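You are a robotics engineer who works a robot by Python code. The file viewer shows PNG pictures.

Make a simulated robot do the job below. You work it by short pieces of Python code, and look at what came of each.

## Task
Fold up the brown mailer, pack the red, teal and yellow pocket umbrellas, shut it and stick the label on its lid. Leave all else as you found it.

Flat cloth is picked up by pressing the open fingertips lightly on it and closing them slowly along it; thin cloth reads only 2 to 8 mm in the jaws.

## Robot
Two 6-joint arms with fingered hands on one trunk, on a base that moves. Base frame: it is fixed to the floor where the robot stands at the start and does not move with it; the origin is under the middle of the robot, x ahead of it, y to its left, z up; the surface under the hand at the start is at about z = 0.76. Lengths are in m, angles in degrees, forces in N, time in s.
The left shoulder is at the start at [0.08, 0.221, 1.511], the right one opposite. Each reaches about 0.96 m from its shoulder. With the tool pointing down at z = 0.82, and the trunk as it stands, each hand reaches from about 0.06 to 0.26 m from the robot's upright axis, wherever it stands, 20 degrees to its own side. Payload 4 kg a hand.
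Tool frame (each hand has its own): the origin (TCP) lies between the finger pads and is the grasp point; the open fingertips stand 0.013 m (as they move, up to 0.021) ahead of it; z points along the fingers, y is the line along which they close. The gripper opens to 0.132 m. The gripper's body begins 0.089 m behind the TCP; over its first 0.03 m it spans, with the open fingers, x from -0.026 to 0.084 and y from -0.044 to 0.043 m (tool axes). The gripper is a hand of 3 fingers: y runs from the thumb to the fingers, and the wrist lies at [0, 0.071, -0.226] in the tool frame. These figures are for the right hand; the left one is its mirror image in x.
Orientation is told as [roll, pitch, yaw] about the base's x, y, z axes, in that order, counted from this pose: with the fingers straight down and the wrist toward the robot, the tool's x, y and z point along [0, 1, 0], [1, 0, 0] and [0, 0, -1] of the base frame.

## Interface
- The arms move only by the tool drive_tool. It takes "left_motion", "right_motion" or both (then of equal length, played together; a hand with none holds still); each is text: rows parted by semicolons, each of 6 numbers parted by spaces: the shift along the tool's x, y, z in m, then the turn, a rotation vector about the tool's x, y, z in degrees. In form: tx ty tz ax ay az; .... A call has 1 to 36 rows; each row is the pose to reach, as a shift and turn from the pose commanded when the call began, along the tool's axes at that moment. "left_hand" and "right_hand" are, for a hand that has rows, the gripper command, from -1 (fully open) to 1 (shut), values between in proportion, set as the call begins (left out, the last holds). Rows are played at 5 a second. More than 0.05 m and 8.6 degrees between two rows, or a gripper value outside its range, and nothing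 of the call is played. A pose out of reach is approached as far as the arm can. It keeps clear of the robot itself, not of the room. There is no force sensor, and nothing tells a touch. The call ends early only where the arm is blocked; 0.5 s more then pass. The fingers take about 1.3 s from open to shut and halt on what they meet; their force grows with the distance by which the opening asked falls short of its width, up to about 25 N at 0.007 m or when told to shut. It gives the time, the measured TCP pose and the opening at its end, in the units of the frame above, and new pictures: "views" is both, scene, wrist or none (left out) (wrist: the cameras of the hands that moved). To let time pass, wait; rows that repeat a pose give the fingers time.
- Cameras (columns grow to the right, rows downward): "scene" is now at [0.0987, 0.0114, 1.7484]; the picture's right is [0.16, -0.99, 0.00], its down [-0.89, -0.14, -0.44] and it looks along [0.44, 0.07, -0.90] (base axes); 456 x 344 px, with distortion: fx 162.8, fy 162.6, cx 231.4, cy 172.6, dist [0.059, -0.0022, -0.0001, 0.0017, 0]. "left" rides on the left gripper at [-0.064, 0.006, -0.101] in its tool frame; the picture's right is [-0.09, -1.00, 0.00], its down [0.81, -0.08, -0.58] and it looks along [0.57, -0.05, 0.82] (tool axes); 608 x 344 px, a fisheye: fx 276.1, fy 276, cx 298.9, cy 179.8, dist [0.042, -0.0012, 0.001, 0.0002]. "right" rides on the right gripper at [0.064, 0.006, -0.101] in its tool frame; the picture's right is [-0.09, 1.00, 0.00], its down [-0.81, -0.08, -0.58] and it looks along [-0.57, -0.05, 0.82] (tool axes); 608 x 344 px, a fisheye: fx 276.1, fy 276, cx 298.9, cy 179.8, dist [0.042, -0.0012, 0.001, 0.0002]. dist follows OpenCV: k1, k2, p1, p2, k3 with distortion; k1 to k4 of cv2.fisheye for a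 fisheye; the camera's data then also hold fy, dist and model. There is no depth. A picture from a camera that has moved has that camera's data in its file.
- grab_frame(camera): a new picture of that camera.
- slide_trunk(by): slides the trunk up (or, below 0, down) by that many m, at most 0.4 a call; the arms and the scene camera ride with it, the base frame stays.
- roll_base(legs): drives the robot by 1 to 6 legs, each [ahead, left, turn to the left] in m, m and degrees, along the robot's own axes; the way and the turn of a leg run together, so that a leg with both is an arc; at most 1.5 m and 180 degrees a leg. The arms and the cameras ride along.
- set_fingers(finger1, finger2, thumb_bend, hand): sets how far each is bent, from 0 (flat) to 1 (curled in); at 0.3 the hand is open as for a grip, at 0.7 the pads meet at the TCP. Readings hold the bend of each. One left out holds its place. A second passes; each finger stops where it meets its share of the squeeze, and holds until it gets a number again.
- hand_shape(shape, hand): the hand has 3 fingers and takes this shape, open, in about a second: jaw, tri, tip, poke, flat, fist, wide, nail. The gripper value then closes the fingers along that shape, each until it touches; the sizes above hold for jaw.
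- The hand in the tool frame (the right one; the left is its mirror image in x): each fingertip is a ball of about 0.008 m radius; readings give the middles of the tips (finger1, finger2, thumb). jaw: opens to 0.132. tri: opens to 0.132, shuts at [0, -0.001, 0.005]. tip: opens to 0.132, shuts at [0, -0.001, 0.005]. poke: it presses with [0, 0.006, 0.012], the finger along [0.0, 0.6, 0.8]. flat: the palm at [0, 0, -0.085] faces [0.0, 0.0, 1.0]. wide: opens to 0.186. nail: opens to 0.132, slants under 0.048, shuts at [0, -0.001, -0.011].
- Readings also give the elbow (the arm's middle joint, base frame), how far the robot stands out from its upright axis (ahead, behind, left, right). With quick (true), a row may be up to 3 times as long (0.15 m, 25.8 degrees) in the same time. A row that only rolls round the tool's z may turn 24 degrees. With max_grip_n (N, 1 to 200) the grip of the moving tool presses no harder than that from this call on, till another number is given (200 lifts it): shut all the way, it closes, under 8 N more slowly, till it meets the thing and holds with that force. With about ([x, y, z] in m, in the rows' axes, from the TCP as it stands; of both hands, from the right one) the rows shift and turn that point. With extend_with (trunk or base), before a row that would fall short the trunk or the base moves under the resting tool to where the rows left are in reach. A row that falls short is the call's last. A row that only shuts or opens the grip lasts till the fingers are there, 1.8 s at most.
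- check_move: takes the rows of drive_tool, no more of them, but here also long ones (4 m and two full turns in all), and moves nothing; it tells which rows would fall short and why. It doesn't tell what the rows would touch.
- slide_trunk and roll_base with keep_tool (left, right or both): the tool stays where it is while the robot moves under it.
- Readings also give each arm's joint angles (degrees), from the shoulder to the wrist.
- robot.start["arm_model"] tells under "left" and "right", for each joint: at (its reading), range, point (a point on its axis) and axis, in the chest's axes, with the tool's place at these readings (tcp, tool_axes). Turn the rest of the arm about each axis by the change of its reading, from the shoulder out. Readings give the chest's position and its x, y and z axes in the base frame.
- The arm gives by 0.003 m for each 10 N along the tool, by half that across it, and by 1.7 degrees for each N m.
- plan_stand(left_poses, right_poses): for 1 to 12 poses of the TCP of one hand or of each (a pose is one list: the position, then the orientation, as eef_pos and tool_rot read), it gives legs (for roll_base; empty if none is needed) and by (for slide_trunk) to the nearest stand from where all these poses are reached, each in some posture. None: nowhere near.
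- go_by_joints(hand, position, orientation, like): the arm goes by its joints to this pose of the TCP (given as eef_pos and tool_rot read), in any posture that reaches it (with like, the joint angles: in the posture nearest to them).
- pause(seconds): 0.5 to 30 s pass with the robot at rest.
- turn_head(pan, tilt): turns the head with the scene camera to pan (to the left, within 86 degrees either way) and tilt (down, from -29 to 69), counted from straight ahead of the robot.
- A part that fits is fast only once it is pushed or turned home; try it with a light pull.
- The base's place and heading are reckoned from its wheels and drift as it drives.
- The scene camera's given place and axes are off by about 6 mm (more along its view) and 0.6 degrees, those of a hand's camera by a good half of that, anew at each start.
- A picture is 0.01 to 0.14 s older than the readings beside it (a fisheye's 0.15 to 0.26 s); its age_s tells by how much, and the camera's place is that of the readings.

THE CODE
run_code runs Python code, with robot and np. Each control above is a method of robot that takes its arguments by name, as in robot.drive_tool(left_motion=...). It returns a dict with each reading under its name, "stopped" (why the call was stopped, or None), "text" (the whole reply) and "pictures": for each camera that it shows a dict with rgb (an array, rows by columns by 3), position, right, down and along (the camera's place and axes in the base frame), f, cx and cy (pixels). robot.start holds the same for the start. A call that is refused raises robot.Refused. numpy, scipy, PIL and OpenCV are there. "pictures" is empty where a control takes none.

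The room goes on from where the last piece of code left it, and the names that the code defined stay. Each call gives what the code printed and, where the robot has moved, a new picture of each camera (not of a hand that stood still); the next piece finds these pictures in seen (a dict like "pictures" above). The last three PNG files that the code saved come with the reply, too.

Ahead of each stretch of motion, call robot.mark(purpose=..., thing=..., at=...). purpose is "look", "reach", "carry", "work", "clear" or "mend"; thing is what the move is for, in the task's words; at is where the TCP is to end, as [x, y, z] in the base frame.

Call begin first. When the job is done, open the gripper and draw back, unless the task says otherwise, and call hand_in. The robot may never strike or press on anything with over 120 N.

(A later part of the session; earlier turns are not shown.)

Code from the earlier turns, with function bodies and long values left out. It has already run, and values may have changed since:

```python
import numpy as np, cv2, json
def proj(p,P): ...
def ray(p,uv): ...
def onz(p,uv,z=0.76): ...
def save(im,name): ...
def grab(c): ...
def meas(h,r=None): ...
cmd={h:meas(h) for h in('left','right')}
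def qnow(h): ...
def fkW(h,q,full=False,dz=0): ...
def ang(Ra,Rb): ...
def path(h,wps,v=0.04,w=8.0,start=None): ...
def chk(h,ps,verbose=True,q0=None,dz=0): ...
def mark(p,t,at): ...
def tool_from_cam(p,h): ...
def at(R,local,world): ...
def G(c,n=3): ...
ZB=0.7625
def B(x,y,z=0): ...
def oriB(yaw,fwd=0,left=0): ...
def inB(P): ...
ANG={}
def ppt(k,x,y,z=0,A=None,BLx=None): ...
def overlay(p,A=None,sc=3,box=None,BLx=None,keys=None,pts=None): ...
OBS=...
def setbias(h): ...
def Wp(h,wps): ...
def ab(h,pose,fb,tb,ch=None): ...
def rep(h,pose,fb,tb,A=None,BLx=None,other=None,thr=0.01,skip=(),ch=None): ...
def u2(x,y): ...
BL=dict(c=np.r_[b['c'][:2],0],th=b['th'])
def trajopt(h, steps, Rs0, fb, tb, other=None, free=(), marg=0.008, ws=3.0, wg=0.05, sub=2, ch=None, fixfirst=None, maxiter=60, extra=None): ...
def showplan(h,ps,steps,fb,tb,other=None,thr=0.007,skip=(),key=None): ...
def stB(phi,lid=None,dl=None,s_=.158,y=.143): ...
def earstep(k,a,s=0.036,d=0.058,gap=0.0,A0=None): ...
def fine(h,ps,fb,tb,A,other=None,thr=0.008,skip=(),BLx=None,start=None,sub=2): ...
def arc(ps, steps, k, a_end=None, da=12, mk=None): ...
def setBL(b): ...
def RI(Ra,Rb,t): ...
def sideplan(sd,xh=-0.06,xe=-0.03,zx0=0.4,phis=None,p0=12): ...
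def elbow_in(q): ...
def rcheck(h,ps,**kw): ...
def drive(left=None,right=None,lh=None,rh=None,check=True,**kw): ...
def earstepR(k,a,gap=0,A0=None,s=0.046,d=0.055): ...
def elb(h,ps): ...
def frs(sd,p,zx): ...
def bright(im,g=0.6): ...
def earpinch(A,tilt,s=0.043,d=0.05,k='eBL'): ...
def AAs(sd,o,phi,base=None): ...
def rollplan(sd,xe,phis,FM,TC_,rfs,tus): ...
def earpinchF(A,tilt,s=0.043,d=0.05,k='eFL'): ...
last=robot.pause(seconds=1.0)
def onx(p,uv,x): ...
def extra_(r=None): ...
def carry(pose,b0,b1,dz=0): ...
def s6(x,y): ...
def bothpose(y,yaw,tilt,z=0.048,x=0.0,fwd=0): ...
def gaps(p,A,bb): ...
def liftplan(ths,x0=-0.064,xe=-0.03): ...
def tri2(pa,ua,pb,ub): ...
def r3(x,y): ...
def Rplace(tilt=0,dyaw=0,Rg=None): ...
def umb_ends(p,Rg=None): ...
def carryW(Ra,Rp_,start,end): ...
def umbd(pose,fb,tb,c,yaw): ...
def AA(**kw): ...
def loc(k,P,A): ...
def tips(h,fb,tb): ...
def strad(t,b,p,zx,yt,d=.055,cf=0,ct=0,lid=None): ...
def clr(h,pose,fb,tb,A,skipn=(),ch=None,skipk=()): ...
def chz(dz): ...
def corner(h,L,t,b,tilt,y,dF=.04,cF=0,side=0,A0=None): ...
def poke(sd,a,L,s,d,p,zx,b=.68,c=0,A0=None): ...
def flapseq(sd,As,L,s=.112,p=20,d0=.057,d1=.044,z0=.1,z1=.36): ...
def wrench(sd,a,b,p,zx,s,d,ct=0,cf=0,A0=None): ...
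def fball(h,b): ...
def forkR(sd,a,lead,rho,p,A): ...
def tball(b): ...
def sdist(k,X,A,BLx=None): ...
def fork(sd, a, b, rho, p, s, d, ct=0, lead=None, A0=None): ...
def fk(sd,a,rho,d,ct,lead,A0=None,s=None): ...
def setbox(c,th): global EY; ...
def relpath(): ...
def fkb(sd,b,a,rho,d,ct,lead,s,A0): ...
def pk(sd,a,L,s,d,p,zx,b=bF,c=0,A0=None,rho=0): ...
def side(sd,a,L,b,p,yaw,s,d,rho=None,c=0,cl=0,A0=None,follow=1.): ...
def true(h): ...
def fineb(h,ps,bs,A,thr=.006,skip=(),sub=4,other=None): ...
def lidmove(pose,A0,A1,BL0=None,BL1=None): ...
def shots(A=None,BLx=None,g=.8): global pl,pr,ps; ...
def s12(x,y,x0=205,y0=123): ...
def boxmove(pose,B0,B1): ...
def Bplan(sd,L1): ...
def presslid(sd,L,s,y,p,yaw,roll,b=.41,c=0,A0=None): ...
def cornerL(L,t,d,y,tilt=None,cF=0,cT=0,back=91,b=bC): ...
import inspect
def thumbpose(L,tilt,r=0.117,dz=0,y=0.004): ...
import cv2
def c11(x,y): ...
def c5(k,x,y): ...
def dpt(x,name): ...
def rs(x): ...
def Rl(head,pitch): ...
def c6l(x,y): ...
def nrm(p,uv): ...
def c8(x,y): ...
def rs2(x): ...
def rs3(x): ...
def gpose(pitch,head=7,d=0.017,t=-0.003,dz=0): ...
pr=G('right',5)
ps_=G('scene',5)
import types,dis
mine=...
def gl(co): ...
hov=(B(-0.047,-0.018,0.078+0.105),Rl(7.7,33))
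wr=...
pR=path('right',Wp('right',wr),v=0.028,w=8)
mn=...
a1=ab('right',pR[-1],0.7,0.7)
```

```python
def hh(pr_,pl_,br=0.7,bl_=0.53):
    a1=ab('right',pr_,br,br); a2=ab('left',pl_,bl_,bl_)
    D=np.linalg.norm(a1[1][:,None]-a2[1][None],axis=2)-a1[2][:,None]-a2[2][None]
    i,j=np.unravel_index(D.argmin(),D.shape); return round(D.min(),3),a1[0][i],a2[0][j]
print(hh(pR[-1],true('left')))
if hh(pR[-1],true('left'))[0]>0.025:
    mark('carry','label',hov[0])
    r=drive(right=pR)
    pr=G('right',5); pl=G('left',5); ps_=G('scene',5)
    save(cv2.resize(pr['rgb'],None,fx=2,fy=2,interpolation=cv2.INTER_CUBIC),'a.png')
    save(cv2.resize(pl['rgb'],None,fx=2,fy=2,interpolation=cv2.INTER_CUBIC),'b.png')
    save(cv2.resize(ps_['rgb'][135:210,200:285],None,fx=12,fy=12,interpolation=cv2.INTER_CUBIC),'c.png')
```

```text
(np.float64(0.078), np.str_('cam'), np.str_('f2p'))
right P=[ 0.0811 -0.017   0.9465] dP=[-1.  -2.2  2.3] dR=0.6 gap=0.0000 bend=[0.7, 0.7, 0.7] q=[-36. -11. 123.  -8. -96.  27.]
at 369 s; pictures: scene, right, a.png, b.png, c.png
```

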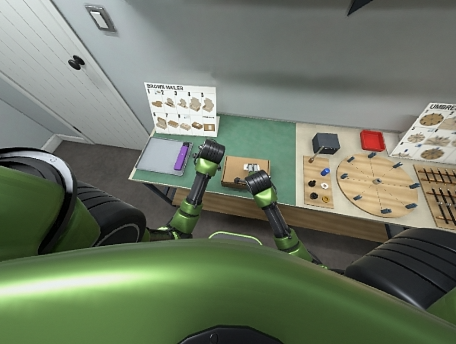

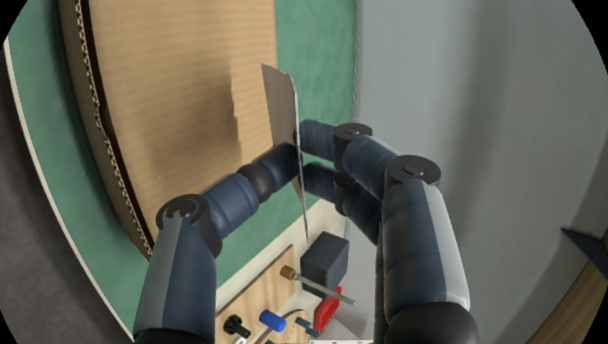

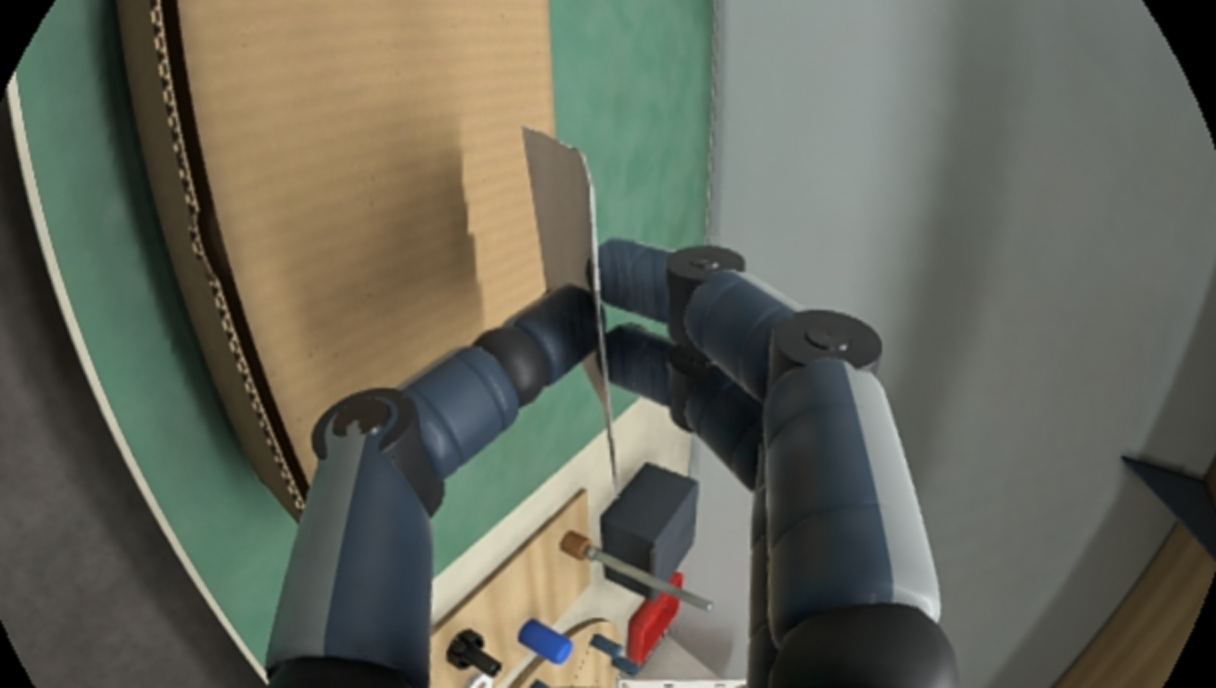

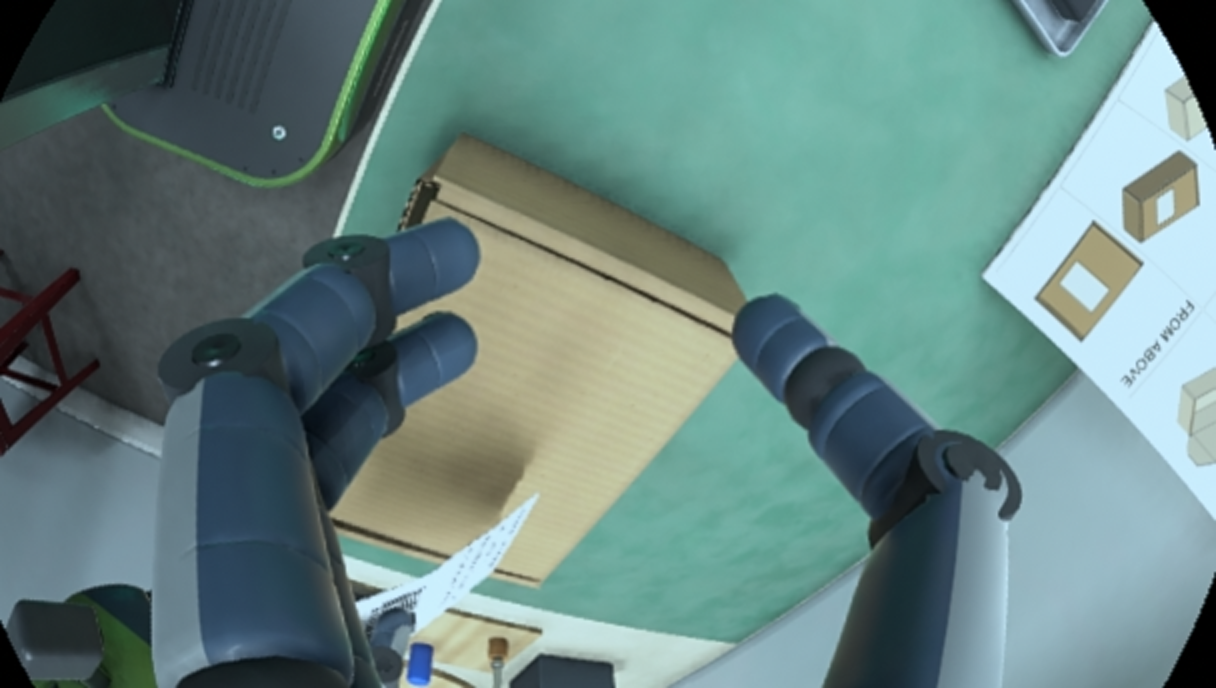

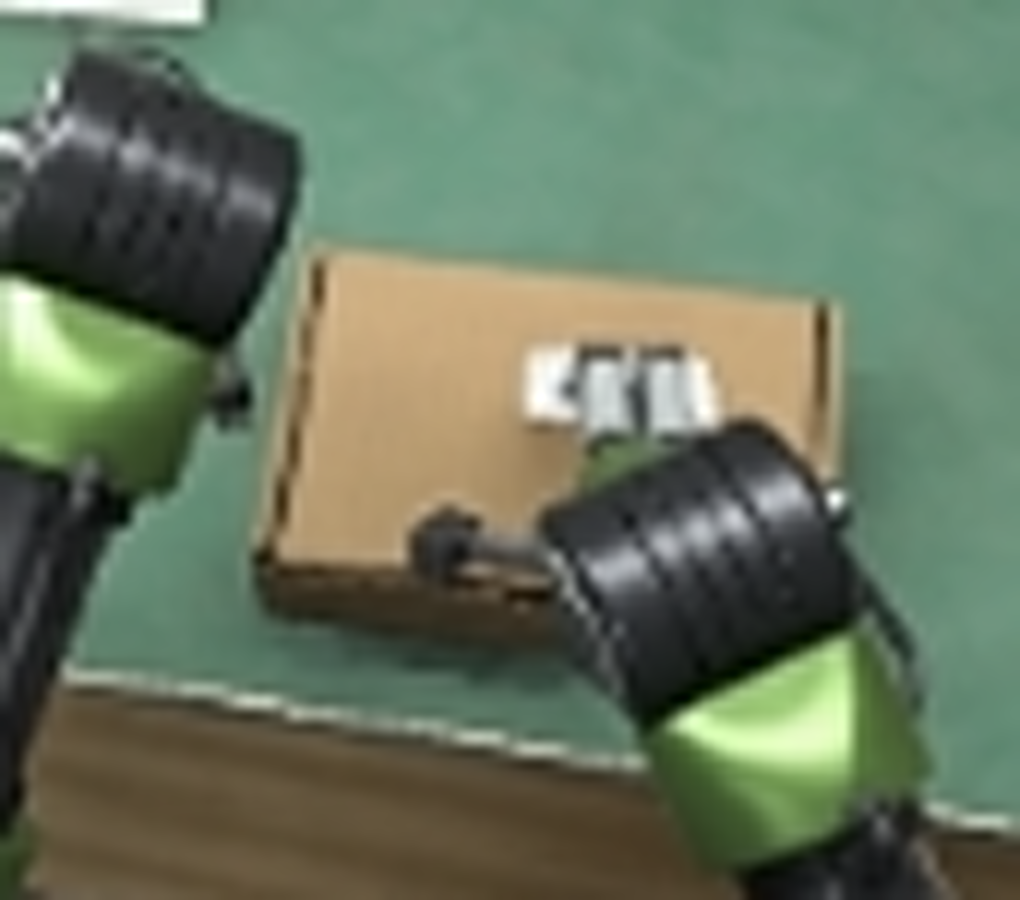

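```python
save(cv2.resize(pl['rgb'][230:335,160:290],None,fx=9,fy=9,interpolation=cv2.INTER_CUBIC),'a.png')
X=tri2(pr,u2(523,126),pl,u2(538,492)); print(X, inB(X[0]))
im=overlay(pl,ANG,sc=2); save(im,'b.png')
im=overlay(pr,ANG,sc=2); save(im,'c.png')
print(BL)
```

```text
(array([0.1412, 0.0244, 0.8773]), np.float64(1.5)) [0.01453953 0.01566052 0.1148    ]
{'c': array([0.1275, 0.008 , 0.    ]), 'th': 3.0}
at 369 s; pictures: a.png, b.png, c.png
```

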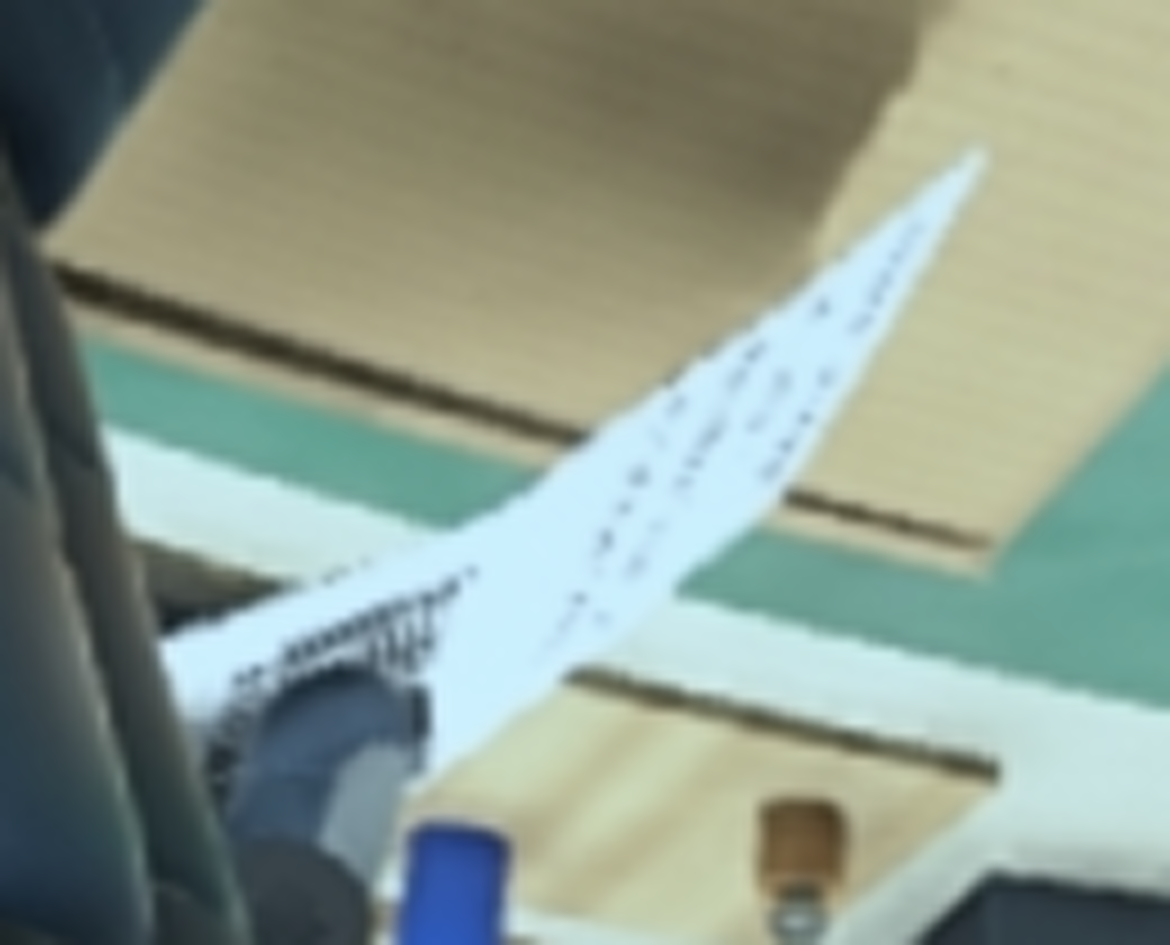

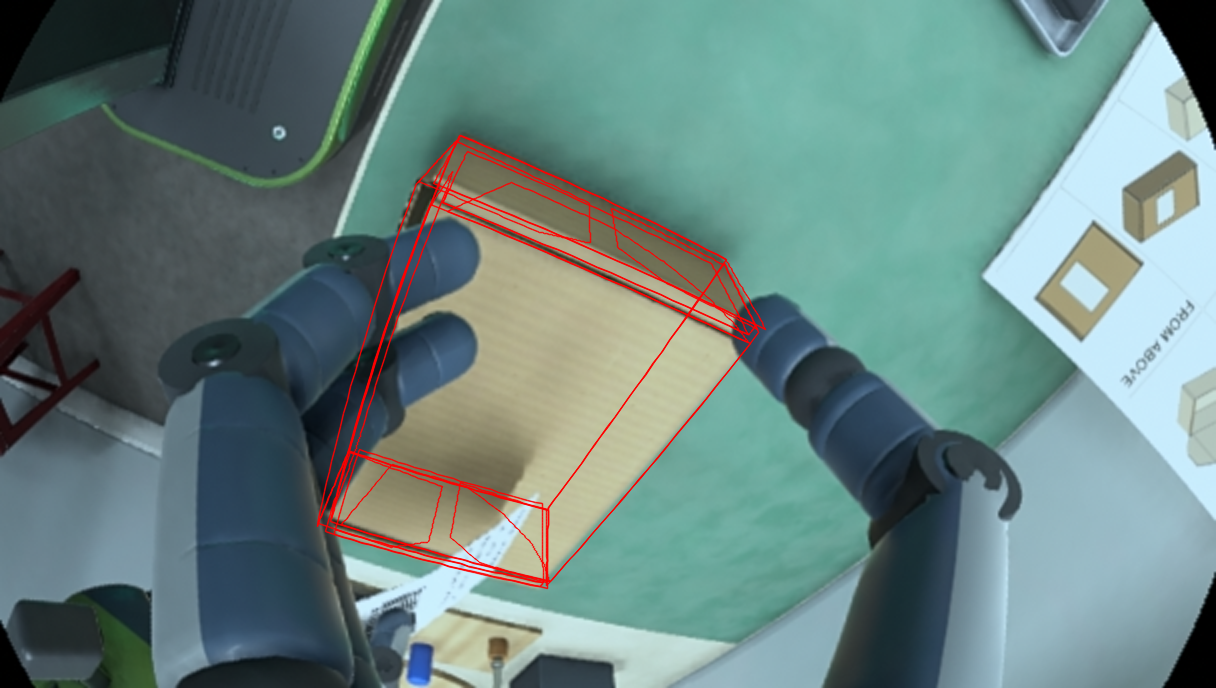

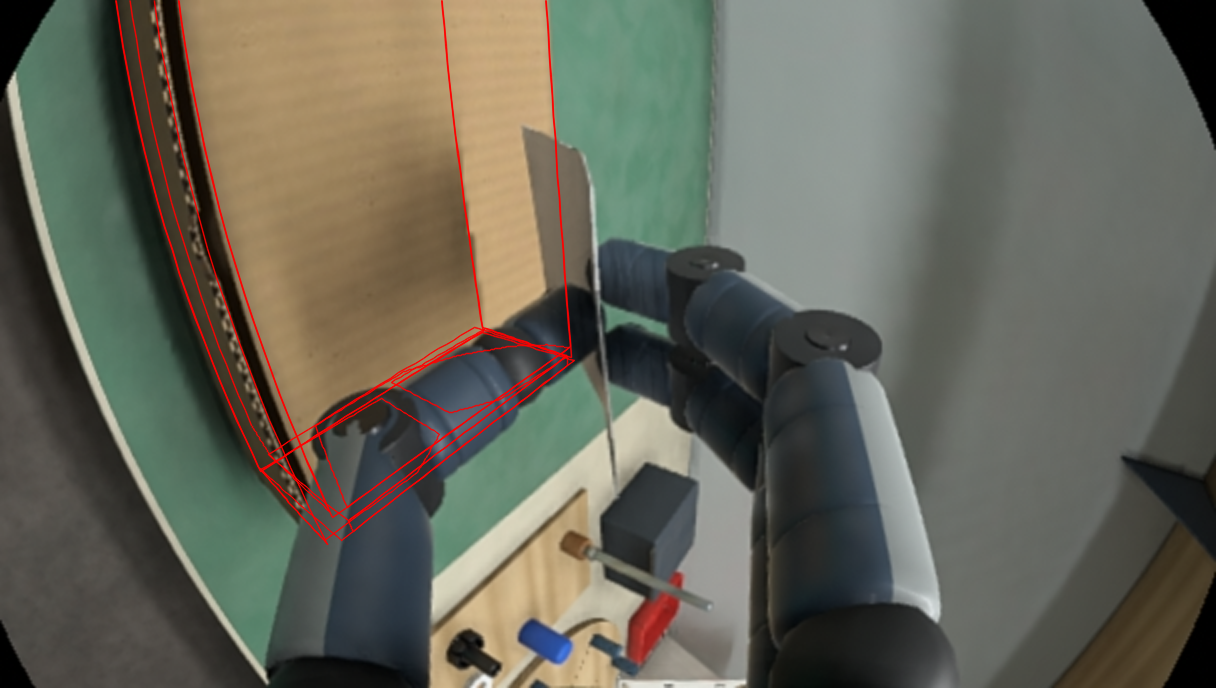

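```python
setbias('right'); setbias('left')
def Ry_(a):
    a=np.radians(a); return np.array([[np.cos(a),0,np.sin(a)],[0,1,0],[-np.sin(a),0,np.cos(a)]])
def RP(x,h,pitch=33,y=-0.018): return (B(x,y,0.078+h),Rl(3,pitch)@Ry_(4.7))
print(np.round(RP(0,0)[1],3))
# ray check
o_=pr['position']; d_=np.array(ray(pr,u2(523,126))).reshape(-1,3)[-1]
root=B(-0.0464,0.021,0.1805)
for s1 in np.arange(0.185,0.23,0.008):
    q_=o_+s1*d_; print(round(s1,3),np.round(inB(q_),4),round(np.linalg.norm(q_-root),4),np.round((proj(pl,q_[None])[0]+.5)*2-.5))
def LP(x,y,h,yaw=-178,fwd=0,left=0):
    R=oriB(yaw,fwd,left); return at(R,np.array([0,0,0.005]),B(x,y,0.078+0.008+h))
fin=RP(-0.038,0.03,34)
print(rep('right',fin,0.7,0.7,ANG,thr=0.015))
for yaw in (-180,-160,-140,-120):
  for fwd,left in ((0,0),(0,-20),(-10,-20)):
    lp=LP(0.044,-0.012,0,yaw,fwd,left)
    print(yaw,fwd,left,hh(fin,lp,0.7,0.69),rep('left',lp,0.69,0.69,ANG,thr=0.001))
```

```text
bias right [-1.3 -1.7  4. ]
bias left [-0.1 -0.9 -0.2]
[[-0.121  0.544  0.83 ]
 [ 0.992  0.029  0.126]
 [ 0.045  0.839 -0.543]]
0.185 [-0.0018  0.0175  0.131 ] 0.0668 [509. 510.]
0.193 [0.0042 0.0167 0.1257] 0.0747 [521. 506.]
0.201 [0.0102 0.0158 0.1205] 0.0827 [531. 501.]
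0.209 [0.0161 0.015  0.1152] 0.0906 [542. 497.]
0.217 [0.0221 0.0141 0.11  ] 0.0986 [551. 493.]
0.225 [0.0281 0.0133 0.1047] 0.1066 [561. 489.]
front:thm=6 front:thp=6 lid:thm=8 lid:thp=12 lid:tht=11 tuck:thm=9 tuck:thp=12 q=[-34, -11, 110, -5, -83, 28]
-180 0 0 (np.float64(0.008), np.str_('wrist'), np.str_('fore'))  q=[-30, 15, 84, -22, -65, -145]
-180 0 -20 (np.float64(0.012), np.str_('f1m'), np.str_('f2p')) lid:f1t=-2 q=[-21, 9, 90, -1, -55, -149]
-180 -10 -20 (np.float64(0.02), np.str_('f1m'), np.str_('f2p')) lid:f1t=-1 lid:tht=0 q=[-19, 15, 83, 5, -63, -153]
-160 0 0 (np.float64(-0.006), np.str_('wrist'), np.str_('fore'))  q=[-32, 17, 80, -33, -74, -124]
-160 0 -20 (np.float64(0.011), np.str_('f1t'), np.str_('f1p')) lid:f1t=-1 lid:tht=0 q=[-23, 11, 88, -14, -64, -126]
-160 -10 -20 (np.float64(0.019), np.str_('f1m'), np.str_('f1p')) lid:tht=-1 q=[-21, 17, 82, -7, -72, -131]
-140 0 0 (np.float64(-0.012), np.str_('wrist'), np.str_('fore'))  q=[-33, 21, 75, -39, -85, -105]
-140 0 -20 (np.float64(0.015), np.str_('f1m'), np.str_('f1p')) lid:f1t=1 lid:tht=-1 q=[-25, 14, 85, -20, -76, -107]
-140 -10 -20 (np.float64(0.024), np.str_('f1m'), np.str_('f1p')) lid:tht=-2 q=[-23, 20, 78, -14, -82, -112]
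-120 0 0 (np.float64(-0.013), np.str_('wrist'), np.str_('fore'))  q=[-33, 25, 68, -40, -96, -88]
-120 0 -20 (np.float64(0.023), np.str_('f2m'), np.str_('f1p')) lid:tht=-1 q=[-25, 18, 81, -22, -89, -90]
-120 -10 -20 (np.float64(0.032), np.str_('f2m'), np.str_('f1p')) lid:tht=-2 q=[-23, 24, 72, -18, -93, -95]
at 369 s; pictures: none, as the robot has not moved
```

```python
LO=(-150,-10,-22)
pR=path('right',Wp('right',[RP(-0.012,0.075)]),v=0.009,w=8)
lA=LP(0.058,0.075,0.05,*LO)
pL=path('left',Wp('left',[lA]),v=0.025,w=6)
chk('right',pR); chk('left',pL); print(elb('left',pL))
fineb('left',pL,0.6,ANG,thr=0.03)
print([hh(pR[min(i,len(pR)-1)],pL[min(i,len(pL)-1)],0.7,0.6)[0] for i in range(max(len(pL),len(pR)))])
mark('carry','label',RP(-0.012,0.075)[0])
r=drive(left=pL,right=pR,lh=0.9)
def two():
    global pr,pl
    pr=G('right',4); pl=G('left',4)
    save(cv2.resize(pr['rgb'],None,fx=2,fy=2,interpolation=cv2.INTER_CUBIC),'a.png')
    save(cv2.resize(pl['rgb'],None,fx=2,fy=2,interpolation=cv2.INTER_CUBIC),'b.png')
two()
```

```text
right 6 rows; ik err 0.0000 min [-36. -10. 112.  -8. -95.  26.] max [-32.  -7. 120.  -5. -89.  27.] end [-32.  -7. 112.  -5. -89.  26.] maxstep 3.0
left 6 rows; ik err 0.0000 min [ -15.   -1.   91.  -23.  -85. -143.] max [ -11.   16.  119.   -5.  -84. -132.] end [ -11.   16.   91.   -5.  -84. -132.] maxstep 7.0
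[(0.11, 0.211), (0.132, 0.206), (0.154, 0.202), (0.175, 0.198), (0.196, 0.196), (0.217, 0.193)]
None
   5  [-11, 16, 91, -5, -84, -132] 
[np.float64(0.078), np.float64(0.077), np.float64(0.08), np.float64(0.071), np.float64(0.061), np.float64(0.053)]
left P=[0.1818 0.0895 0.9074] dP=[-0.5  0.8  4.1] dR=0.3 gap=0.0056 bend=[0.68, 0.68, 0.68] q=[ -11.   16.   92.   -5.  -84. -132.]
right P=[ 0.1157 -0.0111  0.9125] dP=[-2.1 -2.2  1. ] dR=0.1 gap=0.0000 bend=[0.7, 0.7, 0.7] q=[-32.  -8. 114.  -5. -89.  26.]
at 370 s; pictures: scene, right, left, a.png, b.png
```

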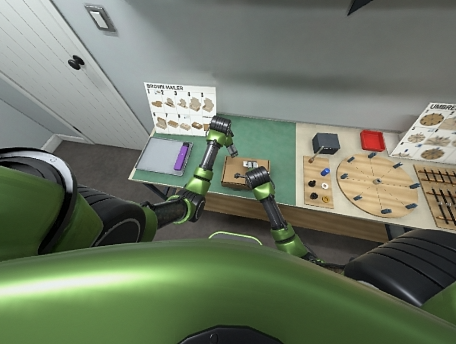

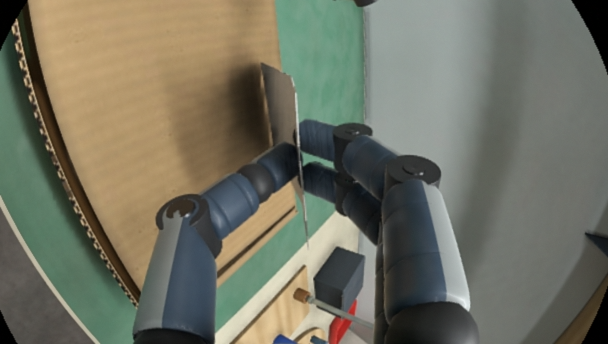

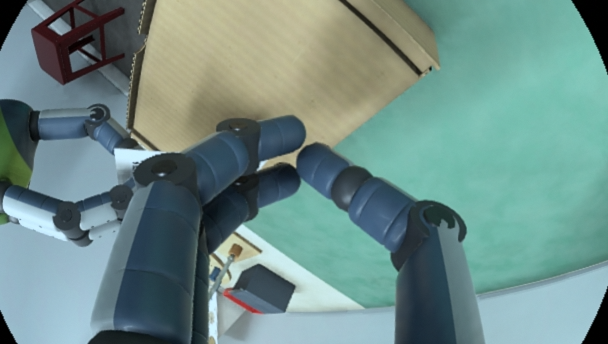

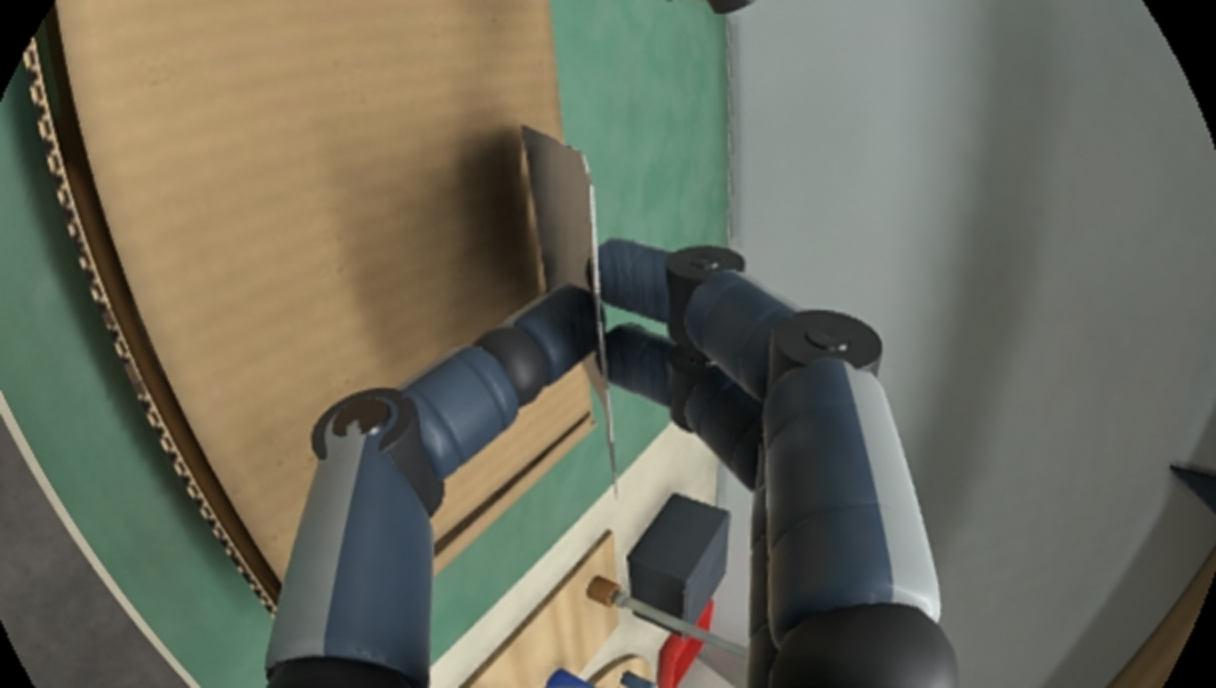

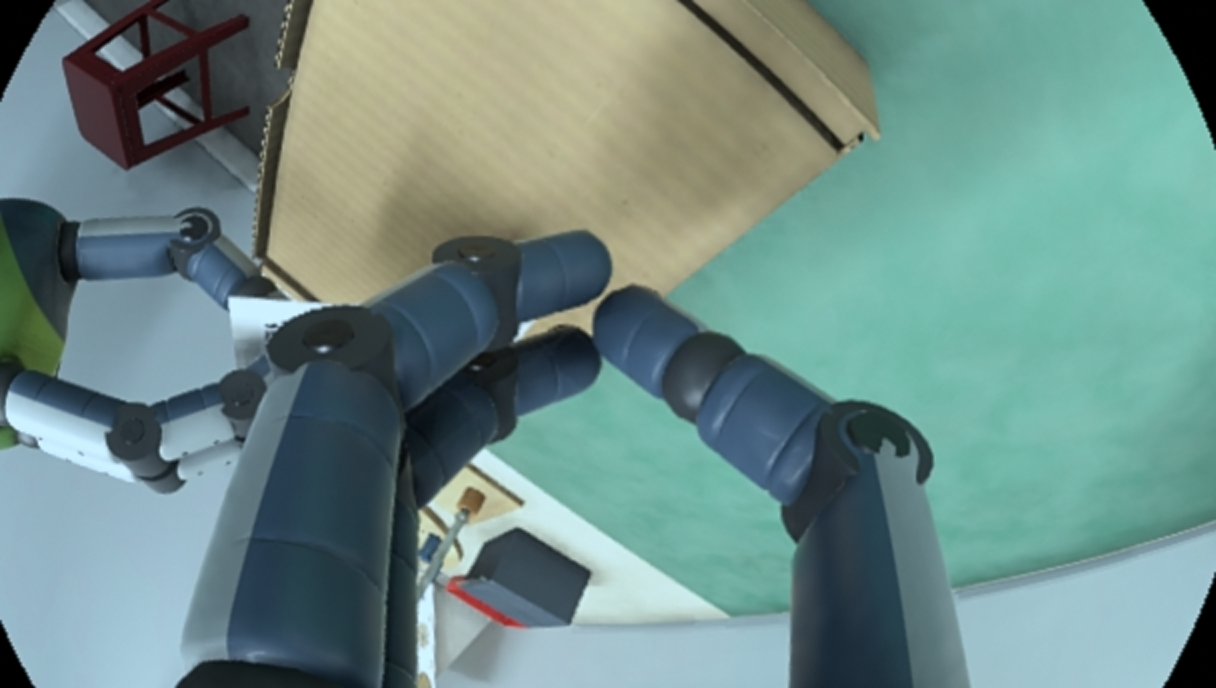

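```python
for z in (0.078,0.081,0.085):
    print(z,np.round(inB(onz(pr,u2(521,125),ZB+z)[0]),4),np.round(inB(onz(pr,u2(546,290),ZB+z)[0]),4),np.round(inB(onz(pl,u2(533,322),ZB+z)[0]),4))
print('lid back edge', [np.round(inB(onz(pr,u2(*u),ZB+0.079)[0]),4) for u in [(549,5),(561,130),(596,425)]])
print('lid front edge', [np.round(inB(onz(pr,u2(*u),ZB+0.075)[0]),4) for u in [(62,30),(105,200),(200,440)]])
print('lid right edge', [np.round(inB(onz(pr,u2(*u),ZB+0.077)[0]),4) for u in [(440,540),(588,413)]])
for u in [(588,165),(592,190),(596,230)]:
    X=tri2(pr,u2(*u),pl,u2(229,297)); print(u,np.round(inB(X[0]),4),X[1])
setbias('right'); print(inB(true('right')[0]))
save(cv2.resize(pr['rgb'][50:260,230:330],None,fx=5,fy=5,interpolation=cv2.INTER_CUBIC),'a.png')
```

```text
0.078 [0.0578 0.0219 0.078 ] [ 0.059  -0.0472  0.078 ] [ 0.0548 -0.0148  0.078 ]
0.081 [0.0544 0.0223 0.081 ] [ 0.0557 -0.0453  0.081 ] [ 0.0544 -0.0111  0.081 ]
0.085 [0.0499 0.0228 0.085 ] [ 0.0512 -0.0429  0.085 ] [ 0.0539 -0.0062  0.085 ]
lid back edge [array([0.0817, 0.0675, 0.079 ]), array([0.0804, 0.0163, 0.079 ]), array([ 0.0811, -0.1326,  0.079 ])]
lid front edge [array([-0.0839,  0.0768,  0.075 ]), array([-0.0838,  0.0366,  0.075 ]), array([-0.0853, -0.0291,  0.075 ])]
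lid right edge [array([-0.0262, -0.1193,  0.077 ]), array([ 0.0782, -0.1236,  0.077 ])]
(588, 165) [-0.0221  0.0236  0.1644] 0.4
(592, 190) [-0.023   0.0197  0.1641] 0.9
(596, 230) [-0.0247  0.0134  0.1633] 2.7
bias right [-1.3 -0.4  3.2]
[-0.01193984 -0.01671169  0.15216727]
at 370 s; pictures: a.png
```

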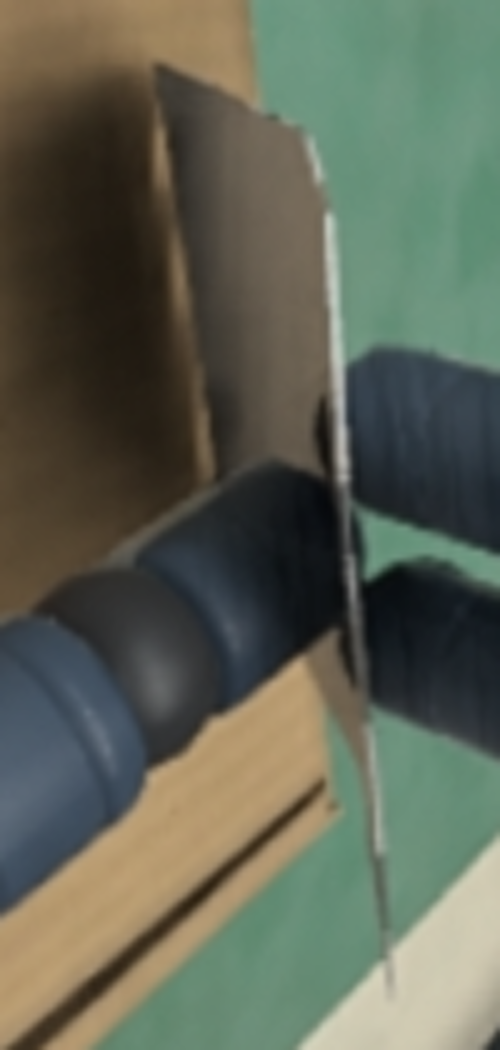

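```python
yy=-0.020
wr=[RP(-0.0095,0.070,y=yy),RP(-0.021,0.06,y=yy),RP(-0.0295,0.05,y=yy),RP(-0.0345,0.04,y=yy),RP(-0.038,0.03,34,y=yy)]
pR=Wp('right',wr)
pR=path('right',pR,v=0.007,w=4)
chk('right',pR); fineb('right',pR,0.7,ANG,thr=0.01)
mark('carry','label',wr[-1][0])
r=drive(right=pR)
two()
```

```text
right 10 rows; ik err 0.0001 min [-34. -11. 109.  -6. -88.  25.] max [-32.  -7. 112.  -5. -83.  28.] end [-34. -11. 109.  -5. -83.  28.] maxstep 2.0
   8 front:thp=10 [-34, -11, 110, -6, -83, 28] 
   9 front:thm=6 front:thp=6 lid:thm=8 tuck:thm=9 [-34, -11, 110, -5, -83, 28] 
right P=[ 0.0901 -0.0142  0.8692] dP=[-1.8 -0.7  1.9] dR=0.3 gap=0.0000 bend=[0.7, 0.7, 0.7] q=[-34. -12. 110.  -5. -83.  28.]
at 373 s; pictures: scene, right, a.png, b.png
```

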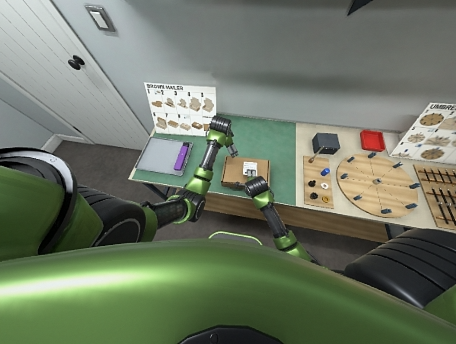

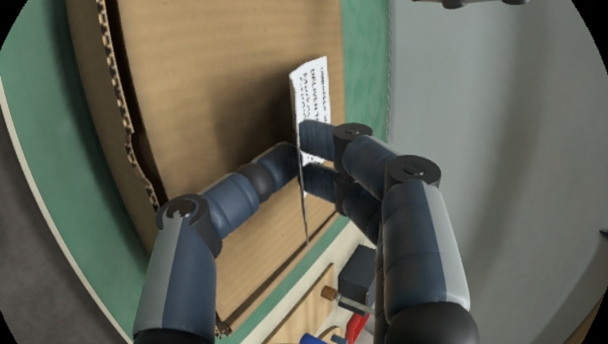

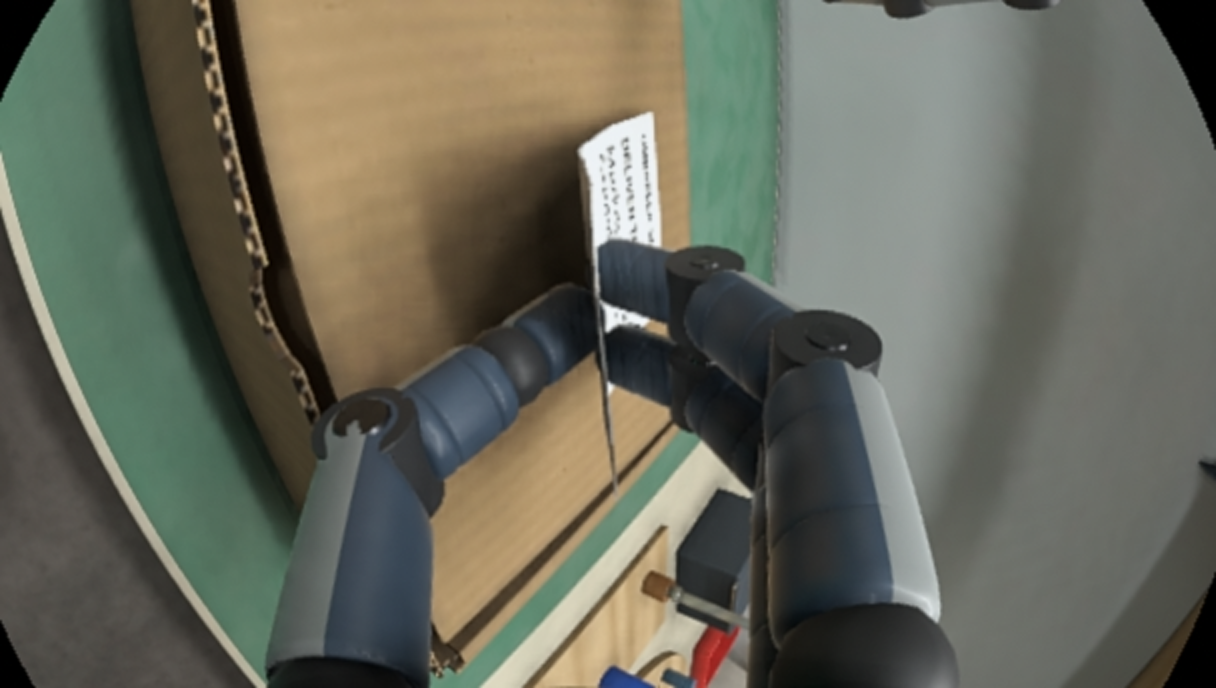

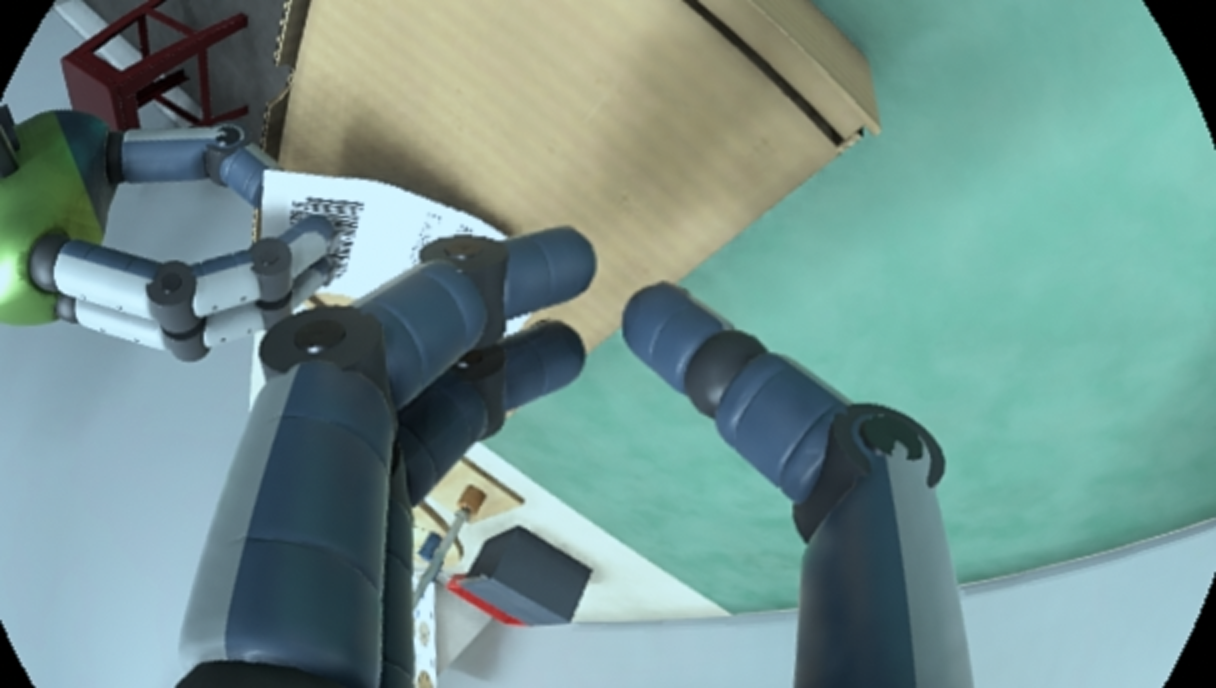

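```python
print([np.round(inB(onz(pr,u2(*u),ZB+0.078)[0]),4) for u in [(653,112),(661,245),(615,124),(649,322),(612,392)]])
print([np.round(inB(onz(pl,u2(*u),ZB+0.078)[0]),4) for u in [(510,235),(532,316),(440,202)]])
print(last['left_bend'],last['left_fingertips'],last['left_finger_gap'])
setbias('left'); setbias('right')
bL=np.mean(last['left_bend'])
lp=LP(0.040,-0.018,0,*LO)
print([np.round(inB(lp[0]+lp[1]@np.array(t)),4) for t in last['left_fingertips']])
print(hh(true('right'),lp,0.7,bL))
for k1 in (0.0,0.02,0.04,0.06,0.08): print(k1, round(inB(ppt('lid',0.163+k1*2,0,0,ANG))[2],4) if True else '',end='; ')
```

```text
[array([0.0503, 0.0207, 0.078 ]), array([ 0.0507, -0.0304,  0.078 ]), array([0.0252, 0.0196, 0.078 ]), array([ 0.0386, -0.0584,  0.078 ]), array([ 0.0099, -0.0743,  0.078 ])]
[array([0.0274, 0.0169, 0.078 ]), array([ 0.0533, -0.0124,  0.078 ]), array([-0.0016,  0.0084,  0.078 ])]
[0.68, 0.68, 0.68] [[-0.012, 0.0115, 0.0052], [0.0122, 0.0103, 0.0053], [0.0004, -0.0127, 0.0046]] 0.0069
bias left [0.  0.2 1.5]
bias right [-1.6  0.8  3.6]
[array([ 0.0241, -0.0132,  0.0868]), array([ 0.0377, -0.0326,  0.0921]), array([ 0.0509, -0.0127,  0.0822])]
(np.float64(0.016), np.str_('f1m'), np.str_('f1p'))
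0.0 0.0769; 0.02 0.0762; 0.04 0.0755; 0.06 0.0748; 0.08 0.0741;
at 373 s; pictures: none, as the robot has not moved
```

```python
TH=np.array([0,-0.0118,0.004])
def LT(x,y,h,o):
    R=oriB(*o); zl=0.0785-(0.0825-x)*0.0175
    return at(R,TH,B(x,y,zl+0.008+h))
for o in [(-150,-10,-22),(-135,-12,-22),(-120,-10,-20),(-120,-15,-20),(-105,-15,-20),(-150,-20,-20)]:
    lp=LT(0.039,-0.016,0,o)
    print(o,hh(true('right'),lp,0.7,0.68),[np.round(inB(lp[0]+lp[1]@np.array(t)),3).tolist() for t in tips('left',.68,.68)],rep('left',lp,0.68,0.68,ANG,thr=0.001))
```

```text
(-150, -10, -22) (np.float64(0.007), np.str_('f1m'), np.str_('f1p')) [[0.013, -0.017, 0.09], [0.026, -0.036, 0.095], [0.039, -0.016, 0.086]] lid:tht=1 q=[-23, 16, 83, -10, -77, -120]
(-135, -12, -22) (np.float64(0.015), np.str_('f2m'), np.str_('f1p')) [[0.015, -0.023, 0.093], [0.032, -0.039, 0.096], [0.039, -0.016, 0.086]] lid:tht=1 q=[-24, 21, 77, -13, -87, -107]
(-120, -10, -20) (np.float64(0.024), np.str_('f2m'), np.str_('f1p')) [[0.018, -0.029, 0.093], [0.038, -0.041, 0.094], [0.039, -0.016, 0.086]] lid:tht=1 q=[-25, 24, 73, -18, -95, -94]
(-120, -15, -20) (np.float64(0.027), np.str_('f2t'), np.str_('f1m')) [[0.018, -0.029, 0.095], [0.039, -0.041, 0.094], [0.039, -0.016, 0.086]] lid:tht=1 q=[-24, 27, 68, -15, -96, -96]
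(-105, -15, -20) (np.float64(0.037), np.str_('f2t'), np.str_('f1t')) [[0.023, -0.034, 0.096], [0.045, -0.041, 0.092], [0.039, -0.016, 0.086]] lid:tht=1 q=[-24, 31, 61, -15, -103, -84]
(-150, -20, -20) (np.float64(0.018), np.str_('f1m'), np.str_('f1p')) [[0.014, -0.016, 0.094], [0.027, -0.036, 0.097], [0.039, -0.016, 0.086]] lid:tht=1 q=[-22, 23, 73, -7, -84, -124]
at 373 s; pictures: none, as the robot has not moved
```

```python
LO=(-120,-10,-19)
wl=[LT(0.043,0.0,0.025,LO),LT(0.039,-0.016,0.008,LO)]
pL=path('left',Wp('left',wl),v=0.018,w=7)
pL=pL+path('left',Wp('left',[LT(0.039,-0.016,-0.0025,LO)]),v=0.004,start=pL[-1])
chk('left',pL); print(elb('left',pL)[-1])
print([hh(true('right'),p_,0.7,0.68)[0] for p_ in pL])
fineb('left',pL,0.68,ANG,thr=0.006)
mark('work','label',LT(0.039,-0.016,0,LO)[0])
r=drive(left=pL)
print(last['left_fingertips'])
two()
```

```text
left 11 rows; ik err 0.0000 min [ -26.   17.   72.  -19.  -98. -126.] max [-13.  24.  89.  -8. -86. -93.] end [-26.  24.  72. -19. -94. -93.] maxstep 6.0
[(0.22, 0.186), (0.223, 0.178), (0.228, 0.171), (0.233, 0.162), (0.239, 0.154), (0.246, 0.145), (0.245, 0.142), (0.246, 0.138), (0.246, 0.139), (0.246, 0.139), (0.246, 0.139)]
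Traceback (most recent call last):
  File "code285", line 5, in <module>
    chk('left',pL); print(elb('left',pL)[-1])
                          ~~~~~~~~~~~~~~^^^^
TypeError: 'NoneType' object is not subscriptable
at 373 s; pictures: none, as the robot has not moved
```

```python
print([float(hh(true('right'),p_,0.7,0.68)[0]) for p_ in pL])
fineb('left',pL,0.68,ANG,thr=0.006)
rc=rcheck('left',pL); print(rc if rc is None else str(rc)[:400])
```

```text
[0.075, 0.061, 0.048, 0.038, 0.033, 0.03, 0.026, 0.024, 0.024, 0.024, 0.023]
   8 lid:tht=5 [-26, 24, 74, -19, -96, -94] 
   9 lid:tht=2 [-26, 24, 73, -19, -95, -94] 
   10 lid:thm=6 lid:tht=-2 [-26, 24, 72, -19, -95, -94] 
check: ['every row is in reach', 'left fingertips at the last pose, as now bent (base frame): [[0.667, 0.024, 0.853], [0.681, 0.004, 0.854], [0.691, 0.027, 0.846]]']
{'stopped': None, 'text': 'every row is in reach\nleft fingertips at the last pose, as now bent (base frame): [[0.667, 0.024, 0.853], [0.681, 0.004, 0.854], [0.691, 0.027, 0.846]]', 'every row is in reach': '', 'left fingertips at the last pose, as now bent (base frame)': [[0.667, 0.024, 0.853], [0.681, 0.004, 0.854], [0.691, 0.027, 0.846]], 'pictures': {}}
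at 373 s; pictures: scene
```

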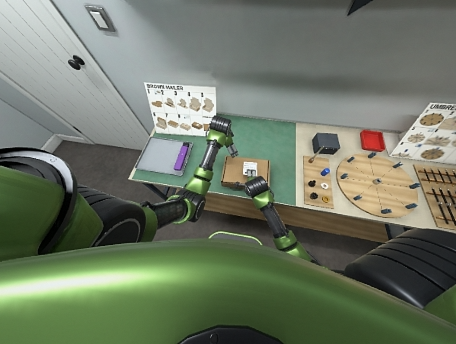

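```python
mark('work','label',LT(0.039,-0.016,0,LO)[0])
r=drive(left=pL)
print(last['left_fingertips'])
two()
```

```text
left P=[ 0.1656 -0.0141  0.8569] dP=[2.8 0.5 4.6] dR=0.3 gap=0.0072 bend=[0.68, 0.68, 0.68] q=[-26.  24.  73. -19. -95. -94.]
[[-0.012, 0.0115, 0.0052], [0.0122, 0.0103, 0.0053], [-0.0003, -0.0098, 0.0035]]
at 375 s; pictures: scene, left, a.png, b.png
```

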